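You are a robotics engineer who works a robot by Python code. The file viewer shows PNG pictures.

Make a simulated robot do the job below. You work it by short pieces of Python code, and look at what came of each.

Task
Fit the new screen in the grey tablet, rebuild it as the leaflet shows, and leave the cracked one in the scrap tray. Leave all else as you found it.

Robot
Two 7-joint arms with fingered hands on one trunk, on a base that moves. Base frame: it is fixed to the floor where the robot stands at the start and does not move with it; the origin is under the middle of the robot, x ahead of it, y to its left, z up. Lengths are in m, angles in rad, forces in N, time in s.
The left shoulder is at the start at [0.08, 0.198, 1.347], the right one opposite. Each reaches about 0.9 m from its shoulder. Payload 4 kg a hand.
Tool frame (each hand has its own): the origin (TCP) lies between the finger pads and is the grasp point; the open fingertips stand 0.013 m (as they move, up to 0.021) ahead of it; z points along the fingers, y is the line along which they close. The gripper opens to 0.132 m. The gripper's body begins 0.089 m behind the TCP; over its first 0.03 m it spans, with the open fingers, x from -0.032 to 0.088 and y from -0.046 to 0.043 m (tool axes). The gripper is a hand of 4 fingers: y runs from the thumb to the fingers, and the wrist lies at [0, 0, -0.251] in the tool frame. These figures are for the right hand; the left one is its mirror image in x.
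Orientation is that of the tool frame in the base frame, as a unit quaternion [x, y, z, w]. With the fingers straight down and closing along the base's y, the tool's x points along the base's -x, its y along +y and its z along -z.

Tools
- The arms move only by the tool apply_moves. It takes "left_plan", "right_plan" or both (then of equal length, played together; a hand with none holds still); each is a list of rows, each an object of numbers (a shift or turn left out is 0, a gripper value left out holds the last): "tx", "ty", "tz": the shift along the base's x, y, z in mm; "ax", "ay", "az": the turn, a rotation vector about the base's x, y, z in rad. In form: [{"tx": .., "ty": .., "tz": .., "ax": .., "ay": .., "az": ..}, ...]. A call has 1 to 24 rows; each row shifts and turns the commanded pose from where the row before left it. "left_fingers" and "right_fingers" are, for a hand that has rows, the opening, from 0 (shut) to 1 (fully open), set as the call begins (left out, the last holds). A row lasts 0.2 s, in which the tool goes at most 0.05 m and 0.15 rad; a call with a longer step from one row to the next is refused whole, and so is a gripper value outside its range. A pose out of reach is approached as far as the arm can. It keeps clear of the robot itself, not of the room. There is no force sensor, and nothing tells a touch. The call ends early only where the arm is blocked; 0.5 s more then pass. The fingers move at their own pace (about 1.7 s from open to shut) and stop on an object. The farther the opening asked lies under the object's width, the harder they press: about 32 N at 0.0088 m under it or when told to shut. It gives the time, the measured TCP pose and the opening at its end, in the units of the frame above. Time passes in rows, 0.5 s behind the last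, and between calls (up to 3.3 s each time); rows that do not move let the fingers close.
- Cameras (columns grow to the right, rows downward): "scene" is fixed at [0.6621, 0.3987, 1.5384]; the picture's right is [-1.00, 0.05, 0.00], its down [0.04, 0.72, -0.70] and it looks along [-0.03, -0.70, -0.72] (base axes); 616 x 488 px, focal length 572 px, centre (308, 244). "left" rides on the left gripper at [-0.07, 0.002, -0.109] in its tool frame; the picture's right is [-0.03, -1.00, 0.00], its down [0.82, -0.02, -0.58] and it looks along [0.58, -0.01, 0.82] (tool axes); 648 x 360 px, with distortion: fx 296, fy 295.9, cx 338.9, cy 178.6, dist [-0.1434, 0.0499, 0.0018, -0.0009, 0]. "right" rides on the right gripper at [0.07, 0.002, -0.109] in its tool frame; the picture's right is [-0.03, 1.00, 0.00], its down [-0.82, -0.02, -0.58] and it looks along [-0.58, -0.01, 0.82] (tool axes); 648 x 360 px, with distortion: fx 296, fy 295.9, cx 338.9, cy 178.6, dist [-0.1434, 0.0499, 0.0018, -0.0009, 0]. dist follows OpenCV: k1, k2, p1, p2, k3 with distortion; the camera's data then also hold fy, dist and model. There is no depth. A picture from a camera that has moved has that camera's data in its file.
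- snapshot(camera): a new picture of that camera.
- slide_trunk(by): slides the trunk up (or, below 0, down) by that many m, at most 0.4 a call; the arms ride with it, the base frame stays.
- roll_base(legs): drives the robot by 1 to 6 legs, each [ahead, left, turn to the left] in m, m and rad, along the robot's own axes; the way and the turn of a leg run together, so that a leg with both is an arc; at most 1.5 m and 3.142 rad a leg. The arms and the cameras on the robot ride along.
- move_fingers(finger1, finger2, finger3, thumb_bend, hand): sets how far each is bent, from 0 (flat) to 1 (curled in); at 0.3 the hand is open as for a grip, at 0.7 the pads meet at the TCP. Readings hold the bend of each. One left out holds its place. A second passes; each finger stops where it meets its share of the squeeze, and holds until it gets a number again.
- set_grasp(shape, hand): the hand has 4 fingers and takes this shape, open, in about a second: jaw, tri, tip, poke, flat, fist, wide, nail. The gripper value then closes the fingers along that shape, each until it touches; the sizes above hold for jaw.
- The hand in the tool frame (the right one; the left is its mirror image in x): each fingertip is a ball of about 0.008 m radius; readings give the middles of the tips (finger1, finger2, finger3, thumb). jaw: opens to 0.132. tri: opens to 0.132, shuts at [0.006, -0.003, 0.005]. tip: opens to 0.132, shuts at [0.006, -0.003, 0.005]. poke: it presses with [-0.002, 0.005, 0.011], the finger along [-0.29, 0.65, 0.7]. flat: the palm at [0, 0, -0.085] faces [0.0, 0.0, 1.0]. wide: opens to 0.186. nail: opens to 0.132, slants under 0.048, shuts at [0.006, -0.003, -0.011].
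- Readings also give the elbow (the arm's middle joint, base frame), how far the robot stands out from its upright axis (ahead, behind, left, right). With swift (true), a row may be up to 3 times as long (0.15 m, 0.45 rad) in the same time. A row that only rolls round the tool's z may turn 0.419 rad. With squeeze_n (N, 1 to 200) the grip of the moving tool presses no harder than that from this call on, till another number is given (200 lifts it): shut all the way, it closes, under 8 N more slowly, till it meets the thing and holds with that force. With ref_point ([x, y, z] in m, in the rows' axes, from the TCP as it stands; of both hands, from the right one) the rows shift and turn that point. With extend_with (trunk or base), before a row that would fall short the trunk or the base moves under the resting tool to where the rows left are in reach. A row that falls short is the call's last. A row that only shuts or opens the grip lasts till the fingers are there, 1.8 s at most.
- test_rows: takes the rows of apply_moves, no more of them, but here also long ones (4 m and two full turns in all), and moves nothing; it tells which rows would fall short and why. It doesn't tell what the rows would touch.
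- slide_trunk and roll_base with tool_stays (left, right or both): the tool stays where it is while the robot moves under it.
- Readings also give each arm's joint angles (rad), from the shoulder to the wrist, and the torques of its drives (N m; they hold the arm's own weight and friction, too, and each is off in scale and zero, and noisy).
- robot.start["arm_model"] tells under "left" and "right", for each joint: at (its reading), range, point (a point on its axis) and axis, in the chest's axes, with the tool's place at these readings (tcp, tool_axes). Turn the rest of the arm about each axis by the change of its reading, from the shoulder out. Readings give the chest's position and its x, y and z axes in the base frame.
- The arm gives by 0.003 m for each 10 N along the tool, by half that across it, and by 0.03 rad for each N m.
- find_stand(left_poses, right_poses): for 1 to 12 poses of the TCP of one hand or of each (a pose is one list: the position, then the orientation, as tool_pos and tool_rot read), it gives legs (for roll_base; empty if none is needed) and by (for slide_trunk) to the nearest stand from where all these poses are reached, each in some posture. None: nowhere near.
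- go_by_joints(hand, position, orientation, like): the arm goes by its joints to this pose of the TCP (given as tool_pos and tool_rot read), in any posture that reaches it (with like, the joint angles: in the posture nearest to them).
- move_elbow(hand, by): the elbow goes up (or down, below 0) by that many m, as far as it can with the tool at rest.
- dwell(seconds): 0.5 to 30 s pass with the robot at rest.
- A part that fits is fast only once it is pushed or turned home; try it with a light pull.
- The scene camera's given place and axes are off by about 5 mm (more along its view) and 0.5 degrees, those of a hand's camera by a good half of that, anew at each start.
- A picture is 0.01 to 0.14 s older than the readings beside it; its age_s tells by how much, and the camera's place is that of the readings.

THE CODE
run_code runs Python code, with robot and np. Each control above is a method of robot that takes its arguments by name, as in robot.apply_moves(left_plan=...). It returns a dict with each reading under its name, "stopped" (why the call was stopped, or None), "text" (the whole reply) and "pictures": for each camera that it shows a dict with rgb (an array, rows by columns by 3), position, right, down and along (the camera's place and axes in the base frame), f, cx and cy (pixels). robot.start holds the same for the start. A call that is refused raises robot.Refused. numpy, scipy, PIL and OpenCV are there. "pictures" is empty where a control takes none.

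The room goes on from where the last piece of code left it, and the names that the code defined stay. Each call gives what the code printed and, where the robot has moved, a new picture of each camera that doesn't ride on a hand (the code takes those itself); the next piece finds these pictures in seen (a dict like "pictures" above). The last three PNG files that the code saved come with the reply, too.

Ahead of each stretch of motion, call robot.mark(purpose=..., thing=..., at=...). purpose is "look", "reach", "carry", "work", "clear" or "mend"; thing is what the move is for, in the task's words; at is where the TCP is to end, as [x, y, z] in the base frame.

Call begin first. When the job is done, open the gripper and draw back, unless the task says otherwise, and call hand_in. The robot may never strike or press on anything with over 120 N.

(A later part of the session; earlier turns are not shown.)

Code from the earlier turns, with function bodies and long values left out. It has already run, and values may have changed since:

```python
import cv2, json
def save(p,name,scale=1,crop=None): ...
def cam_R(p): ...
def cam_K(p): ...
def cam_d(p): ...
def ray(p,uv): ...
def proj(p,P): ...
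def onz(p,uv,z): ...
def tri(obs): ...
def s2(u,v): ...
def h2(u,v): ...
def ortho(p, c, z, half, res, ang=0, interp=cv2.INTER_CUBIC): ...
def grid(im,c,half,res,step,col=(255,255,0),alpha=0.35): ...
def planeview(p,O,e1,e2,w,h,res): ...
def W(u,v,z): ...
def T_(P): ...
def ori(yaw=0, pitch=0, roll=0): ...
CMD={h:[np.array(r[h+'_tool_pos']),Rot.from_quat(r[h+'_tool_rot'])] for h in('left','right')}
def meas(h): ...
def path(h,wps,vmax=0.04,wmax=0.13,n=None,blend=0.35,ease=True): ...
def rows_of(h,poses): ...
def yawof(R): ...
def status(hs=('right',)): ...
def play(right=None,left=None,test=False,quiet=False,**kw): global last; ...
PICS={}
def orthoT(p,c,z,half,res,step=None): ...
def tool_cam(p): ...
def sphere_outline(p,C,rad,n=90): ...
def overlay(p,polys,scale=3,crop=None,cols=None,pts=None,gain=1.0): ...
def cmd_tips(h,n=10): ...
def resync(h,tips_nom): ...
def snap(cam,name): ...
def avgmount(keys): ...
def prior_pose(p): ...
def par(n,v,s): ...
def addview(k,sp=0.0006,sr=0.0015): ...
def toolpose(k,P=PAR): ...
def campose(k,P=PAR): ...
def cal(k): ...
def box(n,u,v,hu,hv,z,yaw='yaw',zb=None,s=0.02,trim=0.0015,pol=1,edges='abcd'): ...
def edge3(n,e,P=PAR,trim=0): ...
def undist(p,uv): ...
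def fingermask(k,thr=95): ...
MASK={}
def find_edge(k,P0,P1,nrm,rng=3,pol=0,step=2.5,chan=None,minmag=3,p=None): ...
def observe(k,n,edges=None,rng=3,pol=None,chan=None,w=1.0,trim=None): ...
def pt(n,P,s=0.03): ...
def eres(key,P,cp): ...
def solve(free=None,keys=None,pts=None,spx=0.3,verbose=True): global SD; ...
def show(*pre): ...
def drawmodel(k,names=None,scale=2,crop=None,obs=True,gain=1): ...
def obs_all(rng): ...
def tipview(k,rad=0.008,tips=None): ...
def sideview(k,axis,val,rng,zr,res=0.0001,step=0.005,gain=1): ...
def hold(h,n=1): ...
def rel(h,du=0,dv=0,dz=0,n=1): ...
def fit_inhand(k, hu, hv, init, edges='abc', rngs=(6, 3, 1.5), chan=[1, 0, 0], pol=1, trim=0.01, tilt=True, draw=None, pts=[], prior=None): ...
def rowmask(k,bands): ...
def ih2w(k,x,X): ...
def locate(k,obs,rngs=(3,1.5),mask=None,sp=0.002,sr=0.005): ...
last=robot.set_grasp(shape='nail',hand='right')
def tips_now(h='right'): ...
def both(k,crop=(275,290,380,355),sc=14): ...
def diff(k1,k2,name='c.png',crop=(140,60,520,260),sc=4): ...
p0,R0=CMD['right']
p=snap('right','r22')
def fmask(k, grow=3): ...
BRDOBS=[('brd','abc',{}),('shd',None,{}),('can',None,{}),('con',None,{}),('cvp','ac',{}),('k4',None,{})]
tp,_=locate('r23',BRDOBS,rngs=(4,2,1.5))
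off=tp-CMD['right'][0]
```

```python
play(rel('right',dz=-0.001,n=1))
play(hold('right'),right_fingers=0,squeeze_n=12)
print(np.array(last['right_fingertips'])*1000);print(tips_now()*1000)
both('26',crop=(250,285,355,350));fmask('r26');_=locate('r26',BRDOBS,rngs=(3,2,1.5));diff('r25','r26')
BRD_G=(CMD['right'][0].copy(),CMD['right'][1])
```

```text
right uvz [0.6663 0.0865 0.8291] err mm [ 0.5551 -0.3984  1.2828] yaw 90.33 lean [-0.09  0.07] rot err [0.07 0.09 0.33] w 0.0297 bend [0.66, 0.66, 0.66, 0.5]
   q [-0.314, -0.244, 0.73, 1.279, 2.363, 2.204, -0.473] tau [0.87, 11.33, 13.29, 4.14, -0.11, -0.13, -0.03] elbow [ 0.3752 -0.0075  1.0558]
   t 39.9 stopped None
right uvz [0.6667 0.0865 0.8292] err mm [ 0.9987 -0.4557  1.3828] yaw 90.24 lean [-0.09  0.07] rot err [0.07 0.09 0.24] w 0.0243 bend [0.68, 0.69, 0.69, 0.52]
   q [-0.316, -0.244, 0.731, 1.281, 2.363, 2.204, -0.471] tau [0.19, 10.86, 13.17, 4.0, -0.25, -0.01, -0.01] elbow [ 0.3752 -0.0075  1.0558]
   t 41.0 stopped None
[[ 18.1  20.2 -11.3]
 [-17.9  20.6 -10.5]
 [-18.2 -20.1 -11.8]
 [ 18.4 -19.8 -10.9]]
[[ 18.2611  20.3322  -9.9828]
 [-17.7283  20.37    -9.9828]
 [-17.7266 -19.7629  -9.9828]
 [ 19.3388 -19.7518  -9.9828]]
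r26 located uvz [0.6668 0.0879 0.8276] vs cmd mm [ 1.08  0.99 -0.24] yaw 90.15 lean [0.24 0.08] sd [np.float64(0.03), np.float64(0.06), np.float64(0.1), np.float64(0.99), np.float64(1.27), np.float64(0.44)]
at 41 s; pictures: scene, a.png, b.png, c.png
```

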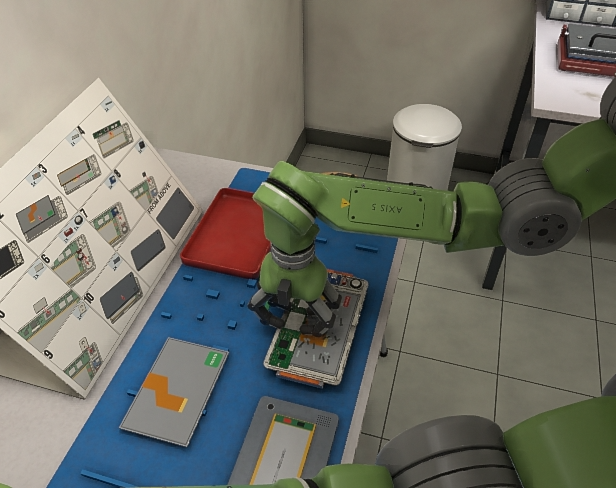

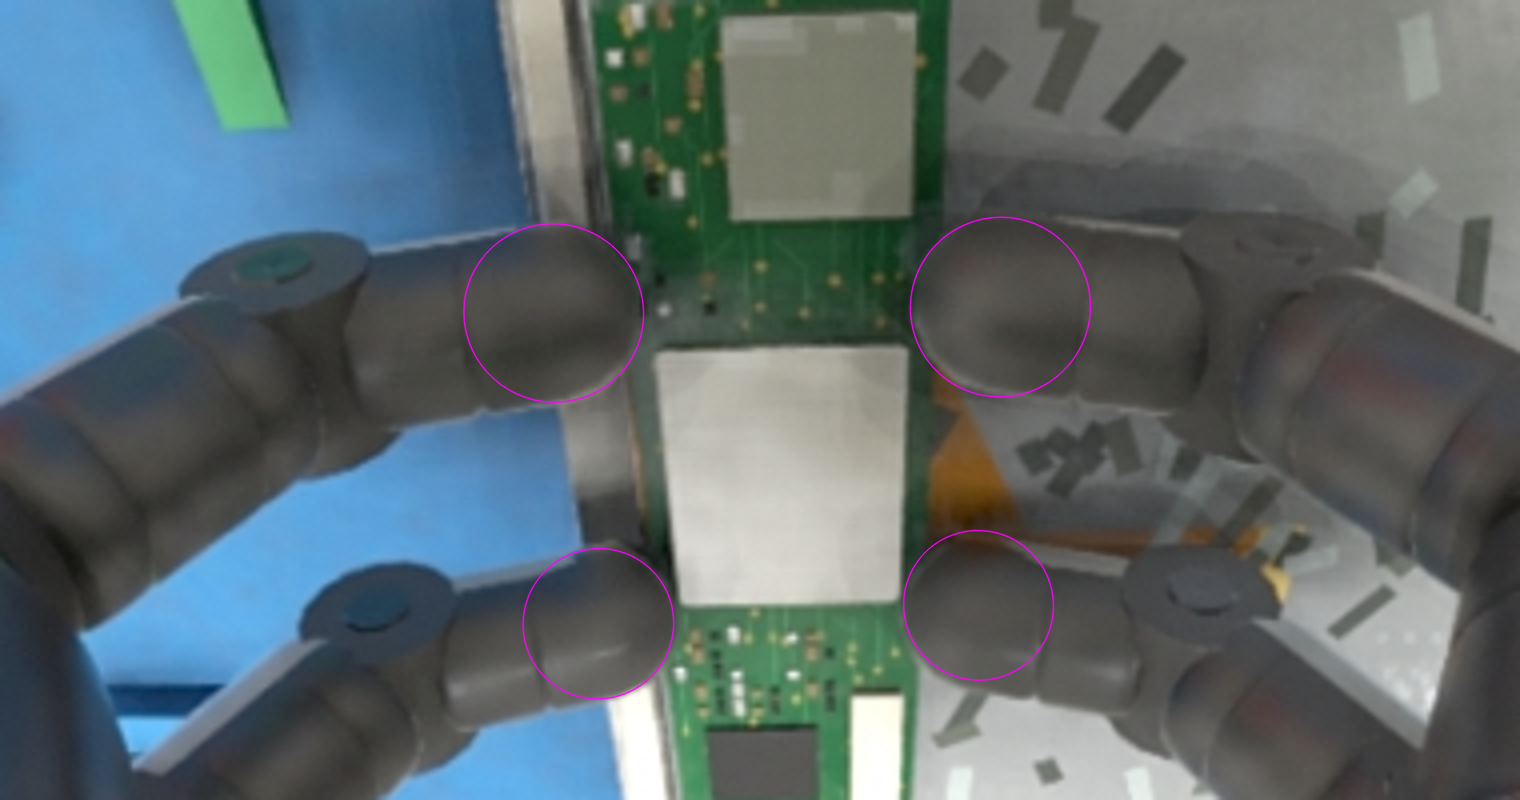

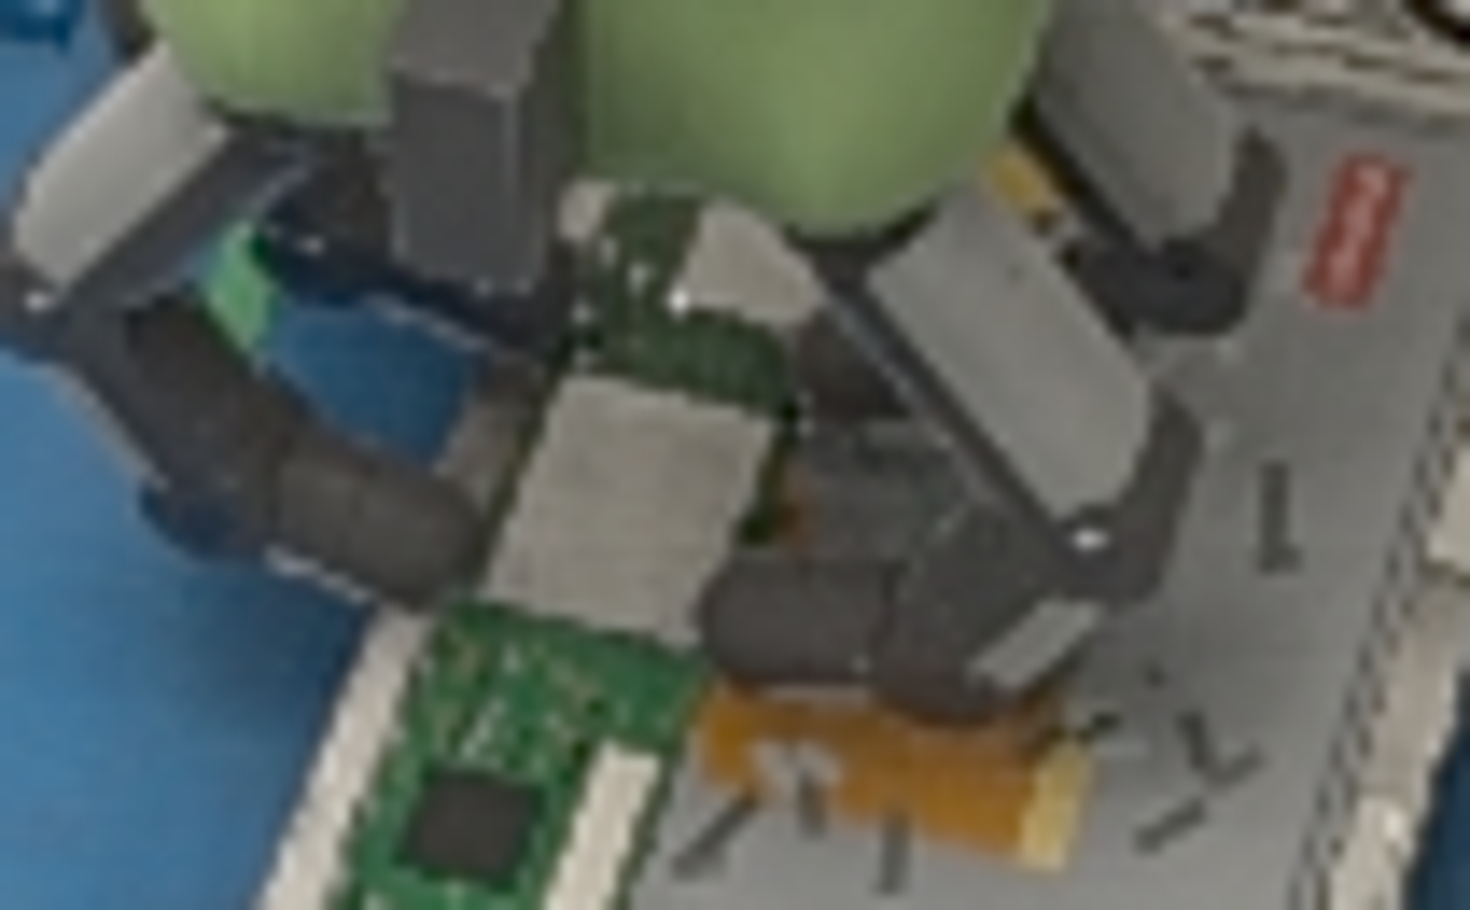

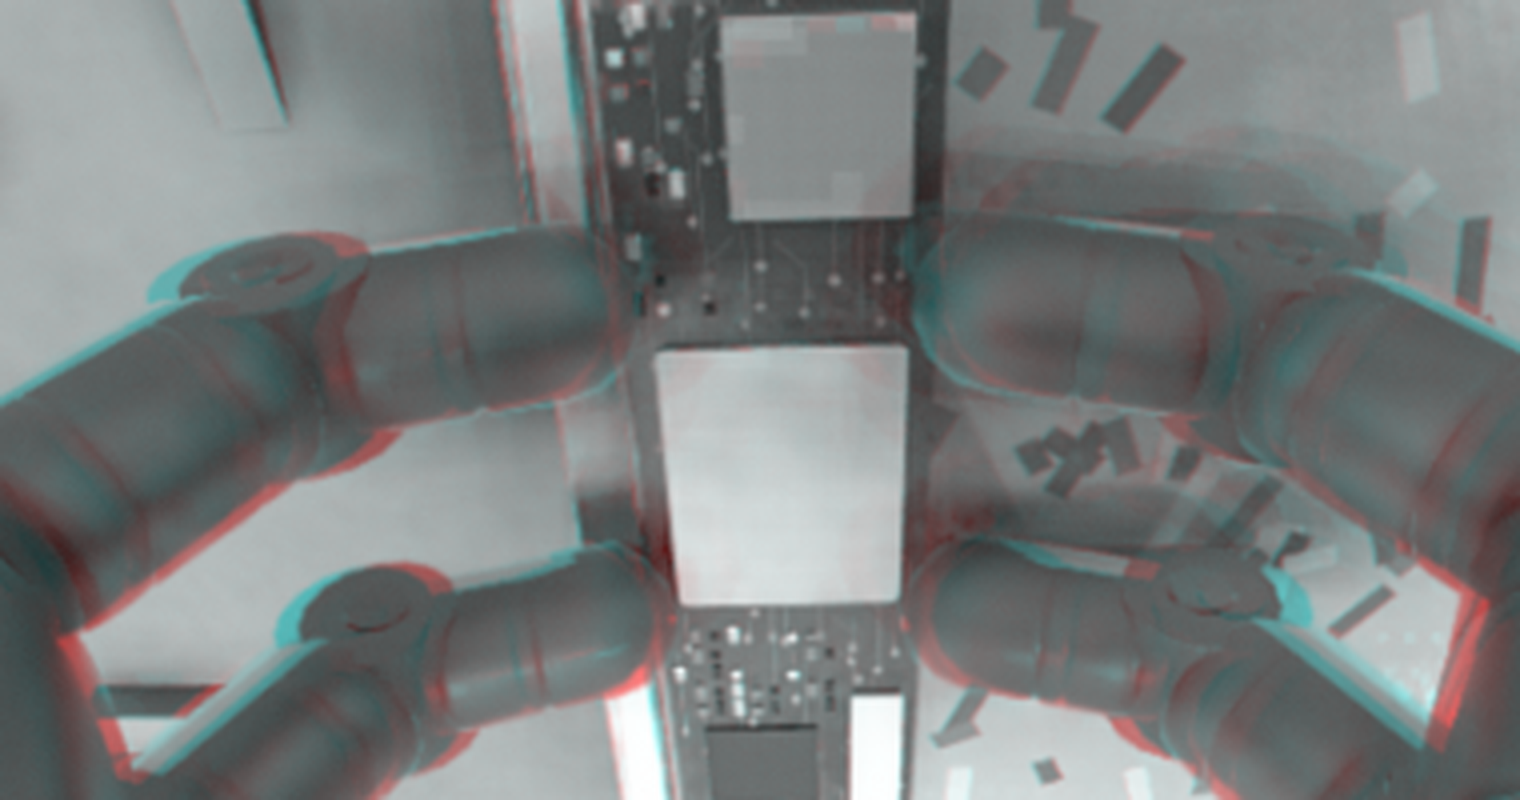

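```python
robot.mark(purpose='work',thing='main board of the grey tablet',at=(BRD_G[0]+[0,0,0.009]).tolist())
play(rel('right',dz=0.009,n=4));print(np.array(last['right_fingertips'])*1000)
both('27',crop=(250,265,375,390),sc=9);fmask('r27');diff('r26','r27',crop=(140,0,520,320))
```

```text
right uvz [0.6644 0.0881 0.8349] err mm [-1.3632  1.1573 -1.9172] yaw 90.40 lean [-0.25  0.04] rot err [0.04 0.25 0.4 ] w 0.0233 bend [0.69, 0.69, 0.68, 0.52]
   q [-0.318, -0.257, 0.754, 1.288, 2.344, 2.236, -0.489] tau [0.66, 12.2, 16.03, 5.24, -0.14, 0.04, -0.02] elbow [ 0.3727 -0.0046  1.0562]
   t 42.3 stopped None
[[ 18.1  20.2 -11.3]
 [-18.2  19.2 -11.1]
 [-18.2 -20.1 -11.8]
 [ 18.4 -19.8 -10.9]]
at 42 s; pictures: scene, a.png, b.png, c.png
```

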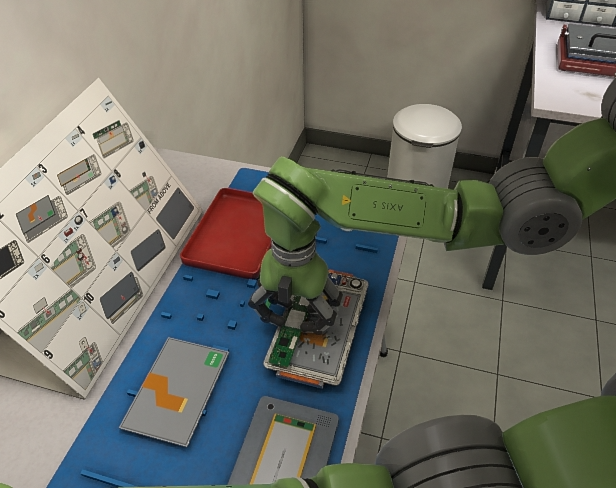

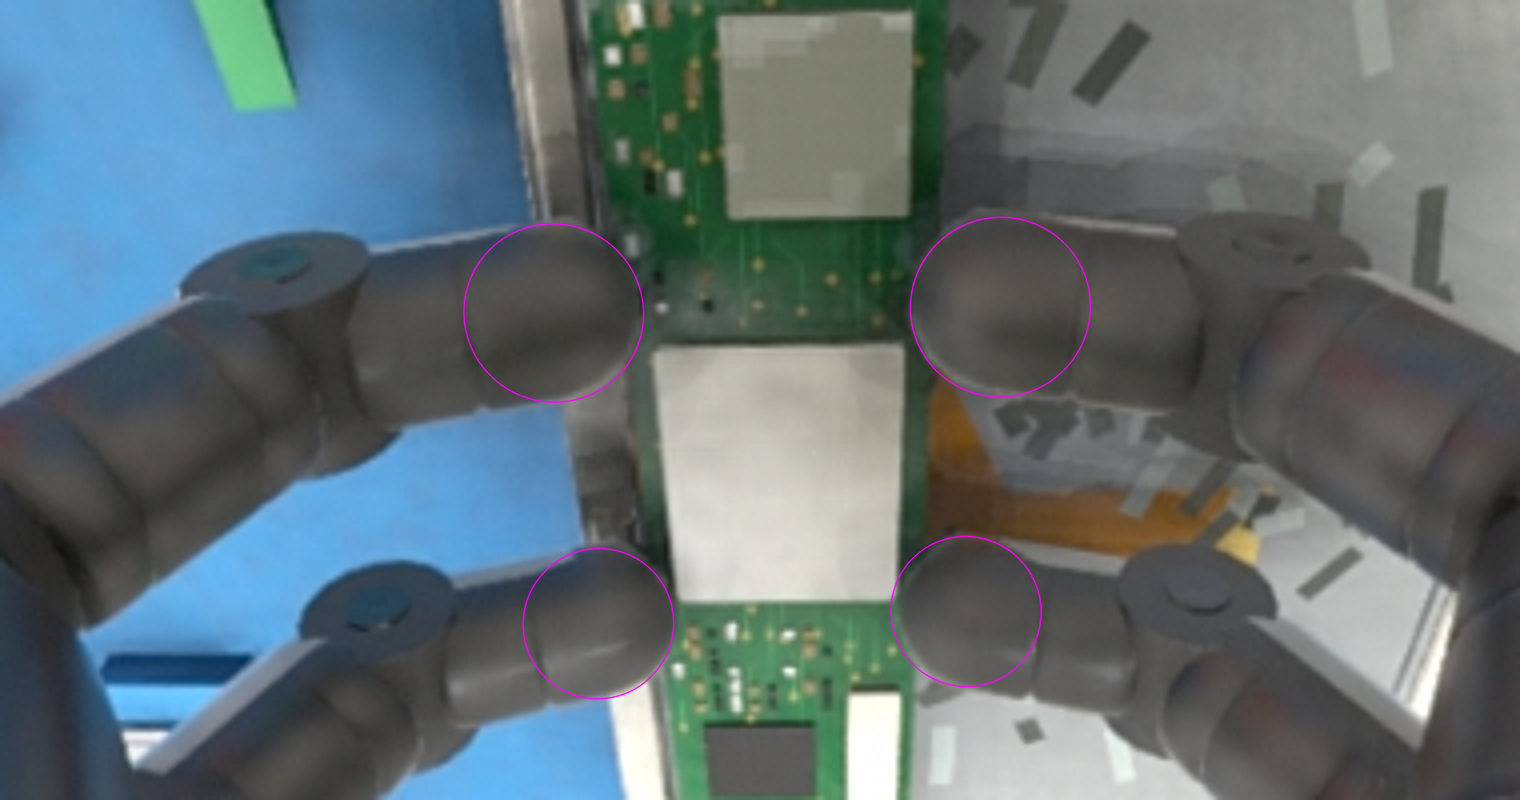

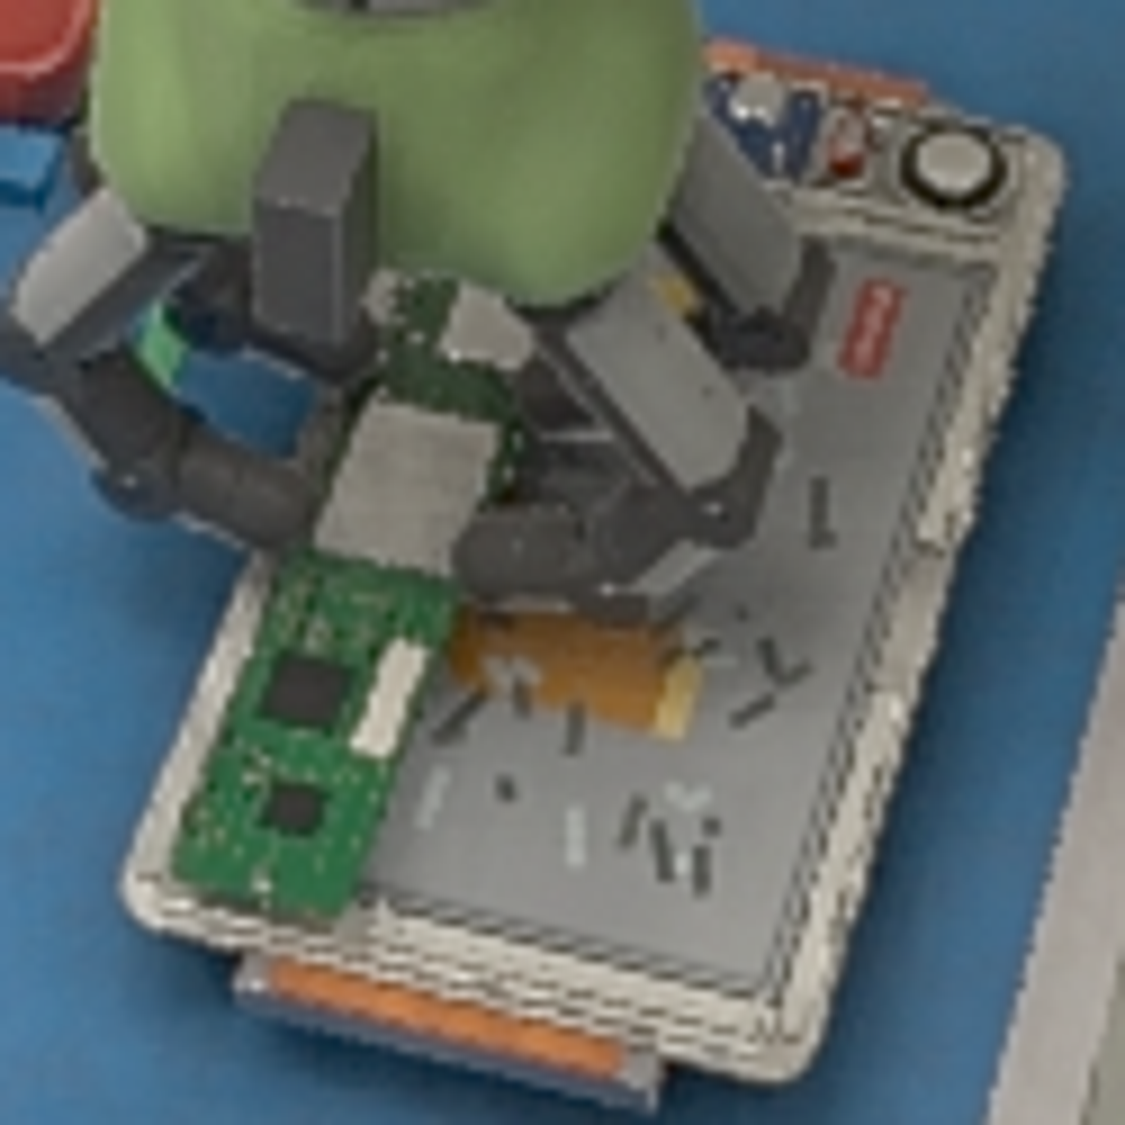

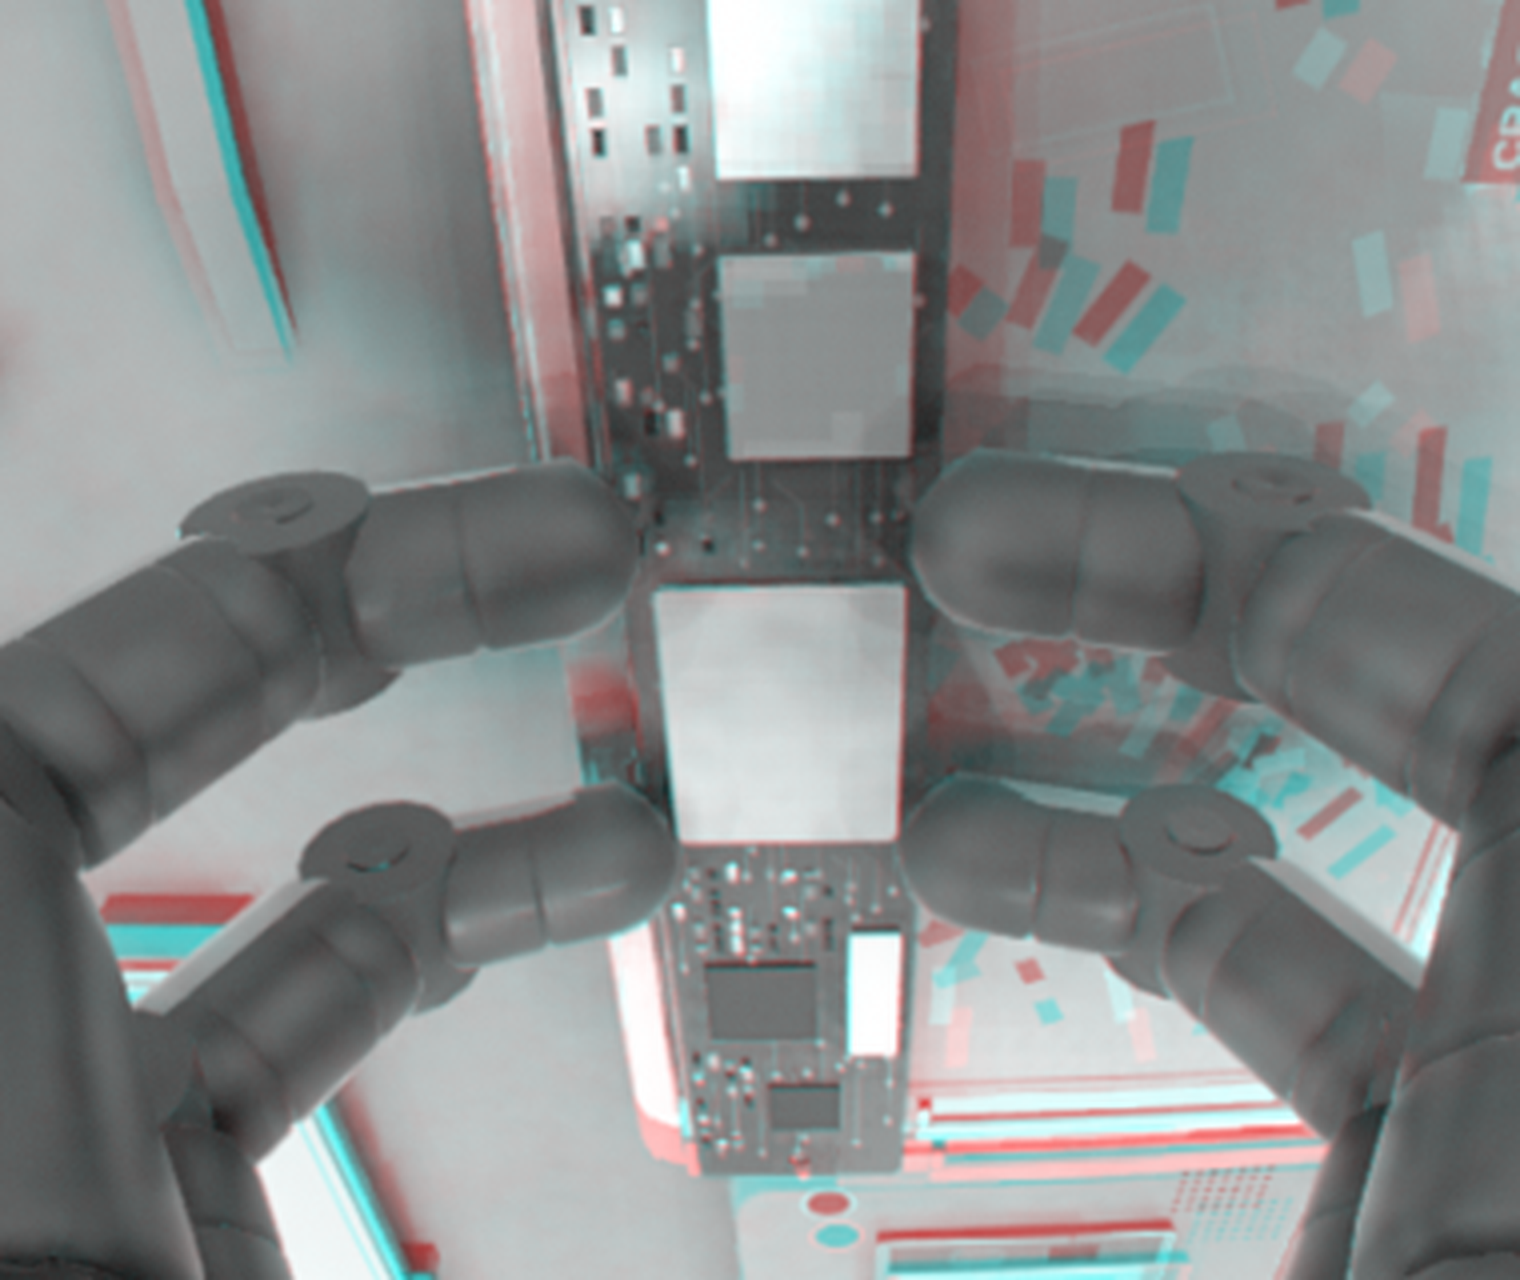

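```python
def seatpose(k,obs,guess,rngs=(4,2,1.5),sp=0.003,sr=0.03,mask=None):
    # the TCP pose at which the part, as it is held in picture k, lies in its seat
    kk=k+'p';p=dict(PICS[k]);p['pp'],p['pR']=np.array(guess[0]),guess[1];p['cp']=np.array(guess[0]);PICS[kk]=p;MASK[kk]=MASK[k] if mask is None else mask
    for i in range(6): par(f'v_{kk}_{i}',0,1)
    out=locate(kk,obs,rngs,sp=sp,sr=sr);return out
BRDP=[('brd','abc',{}),('shd',None,{}),('can',None,{}),('con',None,{})]
BRD_SEAT=seatpose('r27',BRDP,(W(0.6666,0.088,0.8276),ori(90.2)))
RP=np.array([0.5895,-0.1435]);RY=108.2
pR=rel('right',dz=0.010,n=1)
sv=CMD['right'];CMD['right']=[pR[-1][0],pR[-1][1]]
pR+=path('right',[(W(0.666,0.088,0.862),ori(90.2)),(W(RP[0]+0.005,RP[1]+0.012,0.858),ori(RY)),(W(*RP,0.835),ori(RY)),(W(*RP,0.815),ori(RY))],vmax=0.026);CMD['right']=sv
t=play(pR,test=True);print(len(pR))
```

```text
r27p located uvz [0.6666 0.0879 0.828 ] vs cmd mm [-0.04 -0.14  0.4 ] yaw 90.29 lean [ 0.3  -0.09] sd [np.float64(0.06), np.float64(0.09), np.float64(0.16), np.float64(2.94), np.float64(7.59), np.float64(0.77)]
every row is in reach
right fingertips at the last pose, as now bent (base frame): [[0.489, -0.347, 0.825], [0.491, -0.311, 0.825], [0.53, -0.312, 0.825], [0.529, -0.349, 0.825]]
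15
at 42 s; pictures: scene
```

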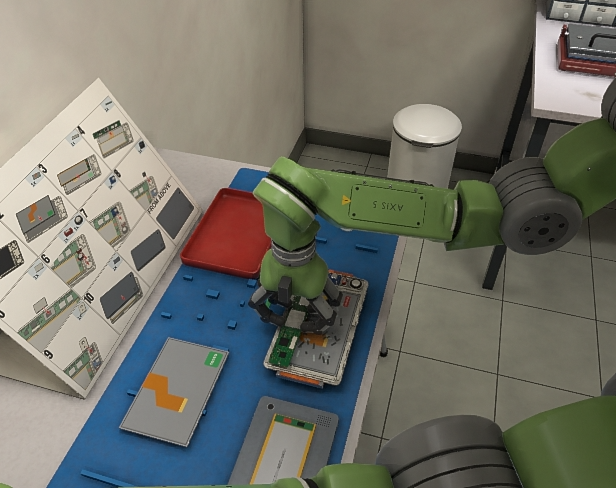

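```python
pR=rel('right',dz=0.010,n=1)
sv=CMD['right'];CMD['right']=[pR[-1][0],pR[-1][1]]
pR+=path('right',[(W(0.666,0.088,0.862),ori(90.2)),(W(RP[0]+0.005,RP[1]+0.012,0.858),ori(RY)),(W(*RP,0.832),ori(RY))],vmax=0.026);CMD['right']=sv
robot.mark(purpose='carry',thing='main board of the grey tablet',at=W(*RP,0.808).tolist())
play(pR);print(np.array(last['right_fingertips'])*1000)
p=snap('right','r28');addview('r28');fmask('r28')
_=seatpose('r28',BRDP,BRD_SEAT)
save(drawmodel('r28',['bA','bB','pA','mat'],2,obs=False),'a.png')
snap('scene','s28');save(overlay(PICS['s28'],[],7,(240,170,430,400)),'b.png')
```

```text
right uvz [ 0.5881 -0.145   0.8316] err mm [-1.4155 -1.4619 -0.4   ] yaw 108.23 lean [-0.05 -0.1 ] rot err [-0.1   0.05  0.03] w 0.0233 bend [0.69, 0.69, 0.68, 0.52]
   q [0.387, -0.592, 0.932, 1.405, 2.384, 2.168, -1.464] tau [-0.44, 6.52, 14.37, 5.71, -0.09, -0.12, 0.01] elbow [ 0.305  -0.0289  1.0654]
   t 45.6 stopped None
[[ 18.1  20.2 -11.3]
 [-18.2  19.2 -11.1]
 [-18.2 -20.1 -11.8]
 [ 18.4 -19.8 -10.9]]
r28p located uvz [0.6665 0.0879 0.8281] vs cmd mm [-0.1   0.01  0.13] yaw 90.27 lean [0.16 0.01] sd [np.float64(0.06), np.float64(0.09), np.float64(0.17), np.float64(3.26), np.float64(8.24), np.float64(0.83)]
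at 46 s; pictures: scene, a.png, b.png
```

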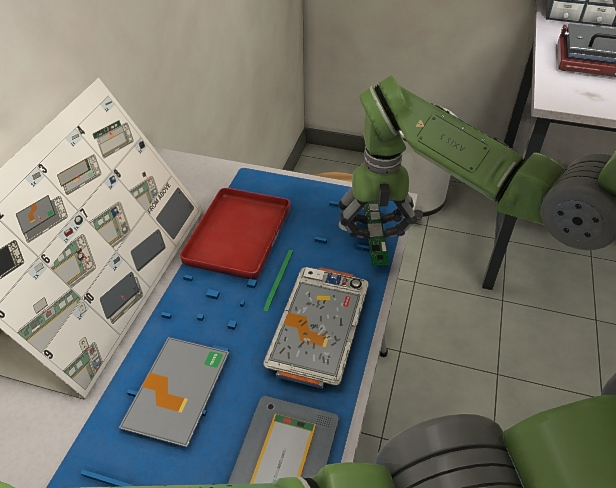

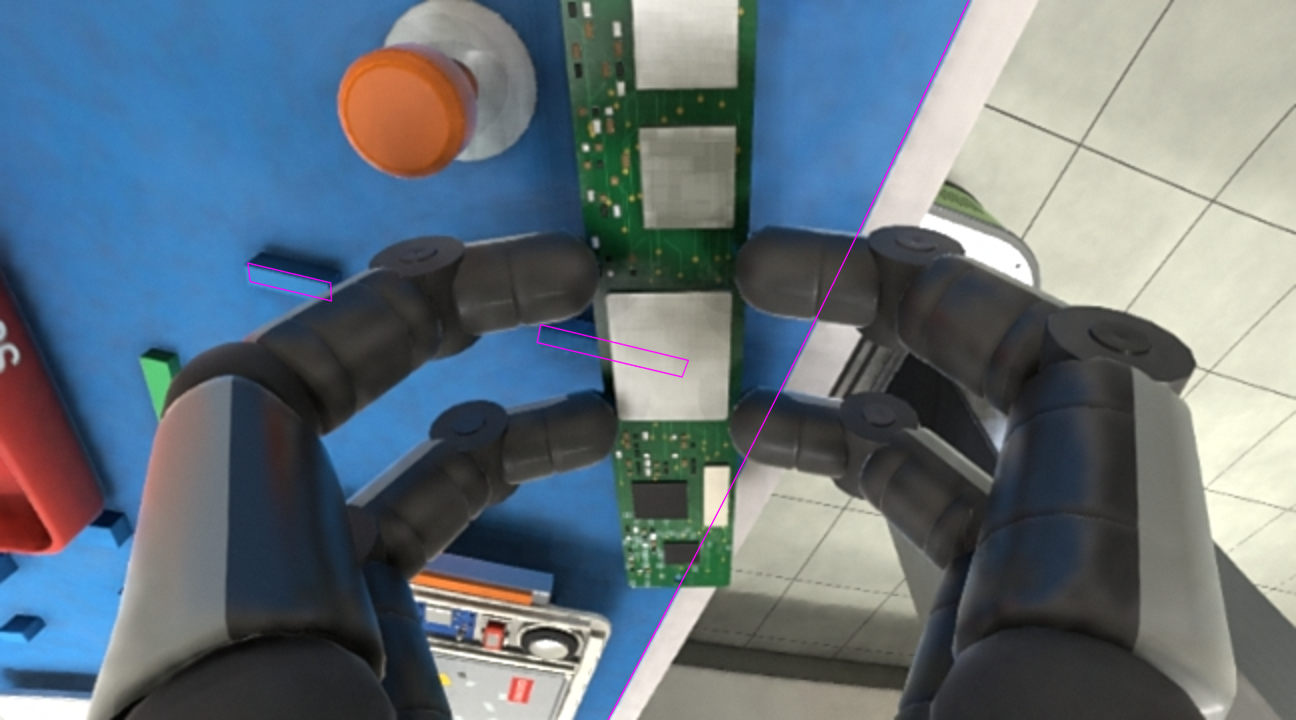

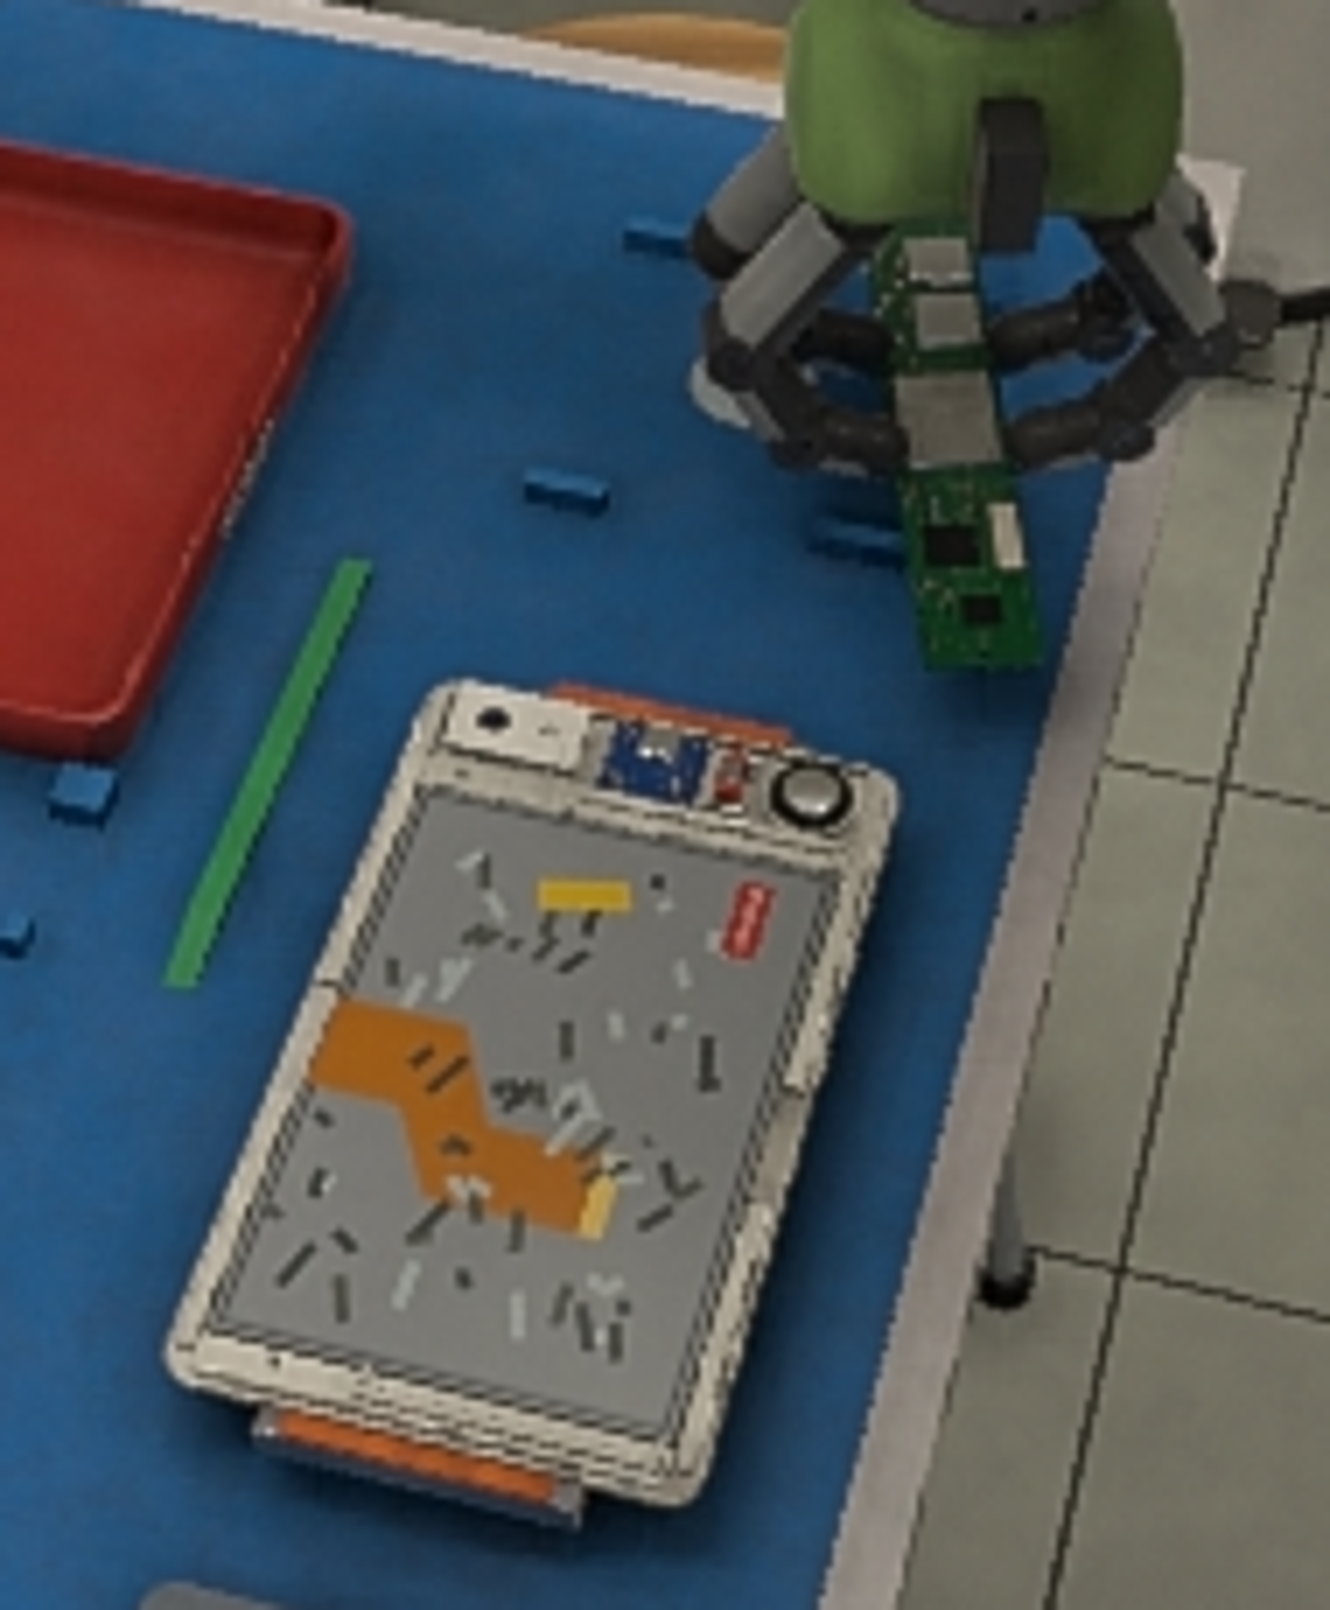

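```python
m3=fmask('r28').copy();m3[:300,278:385]=1;MASK['r28']=m3
tp,_=locate('r28',[('pA',None,{}),('bA',None,{}),('mat','c',{})],sp=0.001,sr=0.002)
off=tp-CMD['right'][0];print(off)
play(path('right',[(W(0.592,-0.1435,0.8072)-off,ori(RY))],vmax=0.008))
p=snap('right','r29');addview('r29');fmask('r29')
_=seatpose('r29',BRDP,BRD_SEAT)
m3=fmask('r29').copy();m3[:300,278:385]=1;MASK['r29']=m3
tp,_=locate('r29',[('pA',None,{}),('bA',None,{}),('mat','c',{})],sp=0.001,sr=0.002)
save(drawmodel('r29',['bA','bB','pA','mat'],2),'a.png')
snap('scene','s29');save(overlay(PICS['s29'],[],10,(300,170,430,290)),'b.png')
```

```text
r28 located uvz [ 0.5897 -0.1448  0.8311] vs cmd mm [ 0.23 -1.31 -0.95] yaw 108.18 lean [-0.02 -0.07] sd [np.float64(0.21), np.float64(0.65), np.float64(0.77), np.float64(1.88), np.float64(1.98), np.float64(1.2)]
[-0.0002 -0.0013 -0.0009]
right uvz [ 0.5918 -0.1445  0.8068] err mm [ 0.0767 -2.3132 -1.3476] yaw 108.07 lean [0. 0.] rot err [ 0.    0.   -0.13] w 0.0233 bend [0.69, 0.69, 0.68, 0.52]
   q [0.382, -0.552, 0.862, 1.377, 2.436, 2.08, -1.407] tau [-0.41, 7.14, 12.57, 4.7, 0.1, -0.09, 0.03] elbow [ 0.3043 -0.0313  1.059 ]
   t 46.7 stopped None
r29p located uvz [0.6665 0.0879 0.828 ] vs cmd mm [-0.05  0.03  0.02] yaw 90.32 lean [ 0.04 -0.17] sd [np.float64(0.06), np.float64(0.1), np.float64(0.18), np.float64(3.49), np.float64(8.15), np.float64(0.87)]
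r29 located uvz [ 0.5921 -0.1428  0.8073] vs cmd mm [ 0.33 -0.65 -0.82] yaw 108.12 lean [ 0.02 -0.01] sd [np.float64(0.24), np.float64(0.67), np.float64(0.73), np.float64(1.82), np.float64(1.97), np.float64(1.26)]
at 47 s; pictures: scene, a.png, b.png
```

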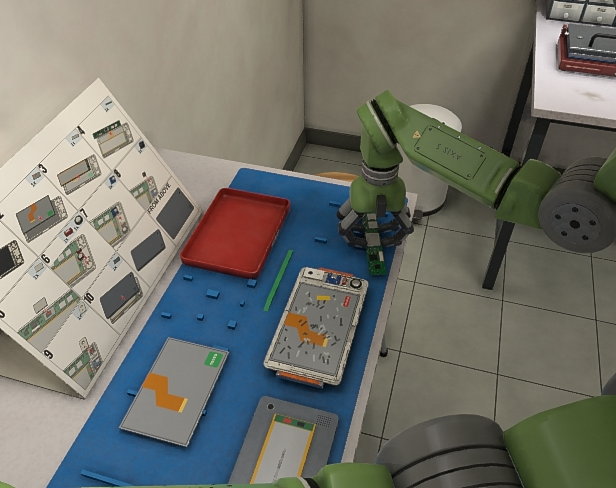

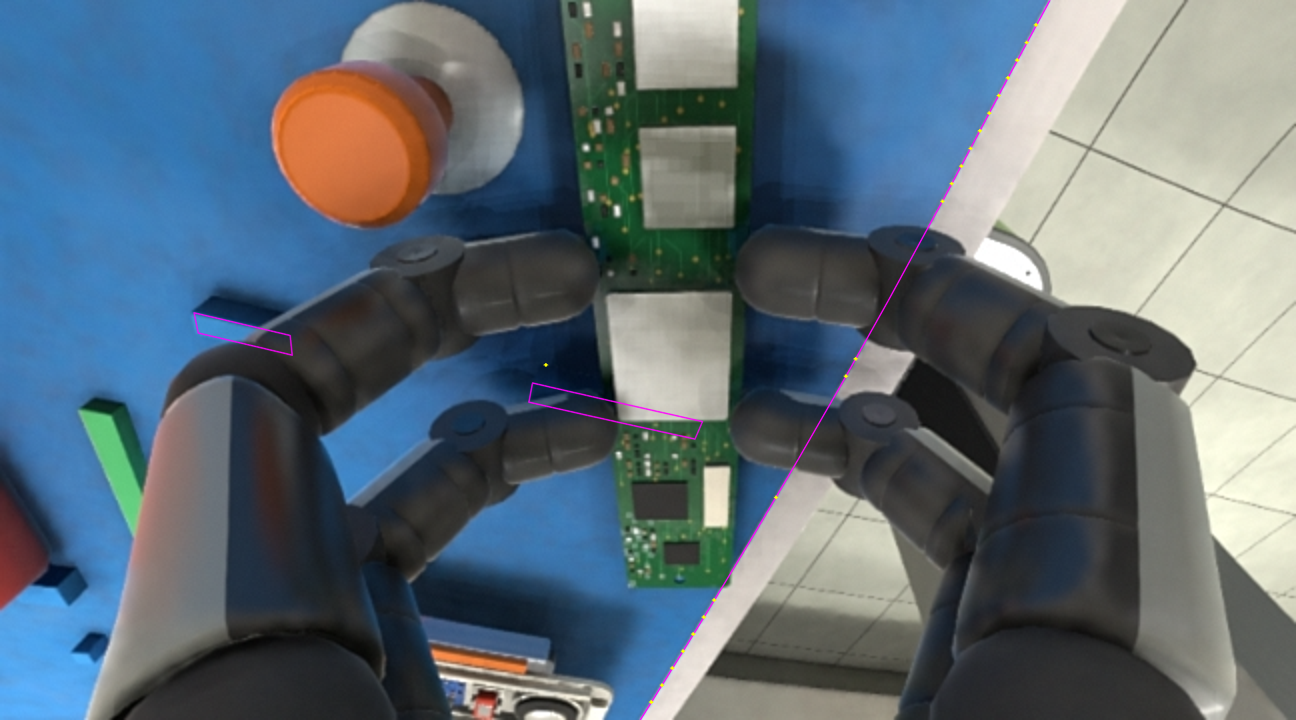

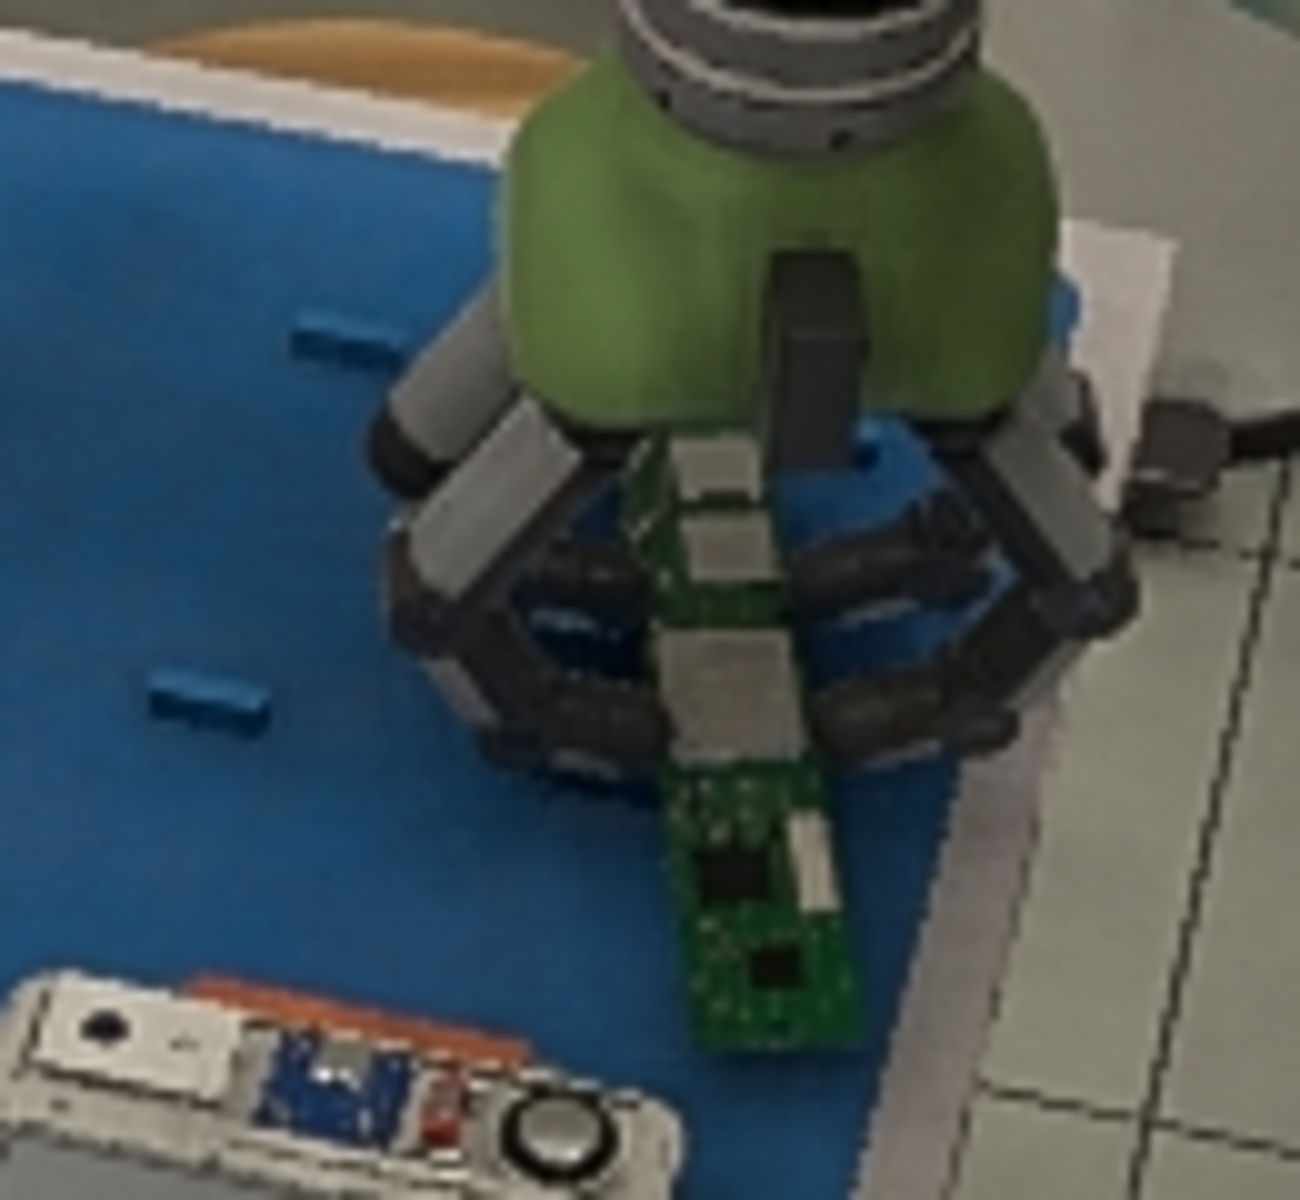

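```python
BRD_PARK=(CMD['right'][0].copy(),CMD['right'][1])
robot.mark(purpose='clear',thing='main board of the grey tablet',at=CMD['right'][0].tolist())
play(hold('right'),right_fingers=0.27);print(np.array(last['right_fingertips'])*1000)
p=snap('right','r30');addview('r30');fmask('r30')
_=seatpose('r30',BRDP,BRD_SEAT)
save(p,'a.png',2)
snap('scene','s30');MASK['s30']=np.zeros((488,616),np.uint8)
save(orthoT(cal('s30'),(0.632,0.075),0.8313,(0.07,0.115),0.00014,0.01),'b.png')
save(orthoT(cal('r23'),(0.632,0.09),0.8313,(0.07,0.10),0.000125,0.01),'c.png')
```

```text
right uvz [ 0.5914 -0.1444  0.8065] err mm [-0.3668 -2.2558 -1.6476] yaw 108.23 lean [-0.05 -0.1 ] rot err [-0.1   0.05  0.03] w 0.0363 bend [0.64, 0.63, 0.63, 0.48]
   q [0.382, -0.552, 0.86, 1.379, 2.438, 2.079, -1.407] tau [0.22, 7.12, 13.19, 5.27, 0.13, -0.03, 0.01] elbow [ 0.3043 -0.0313  1.059 ]
   t 48.2 stopped None
[[ 17.8  26.2 -10.9]
 [-18.3  26.  -11.2]
 [-18.6 -26.4 -11.1]
 [ 19.5 -26.2 -10.7]]
r30p located uvz [0.6662 0.0881 0.8278] vs cmd mm [-0.33  0.24 -0.23] yaw 90.26 lean [0.25 0.09] sd [np.float64(0.06), np.float64(0.1), np.float64(0.17), np.float64(3.35), np.float64(7.72), np.float64(0.88)]
at 48 s; pictures: scene, a.png, b.png, c.png
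```

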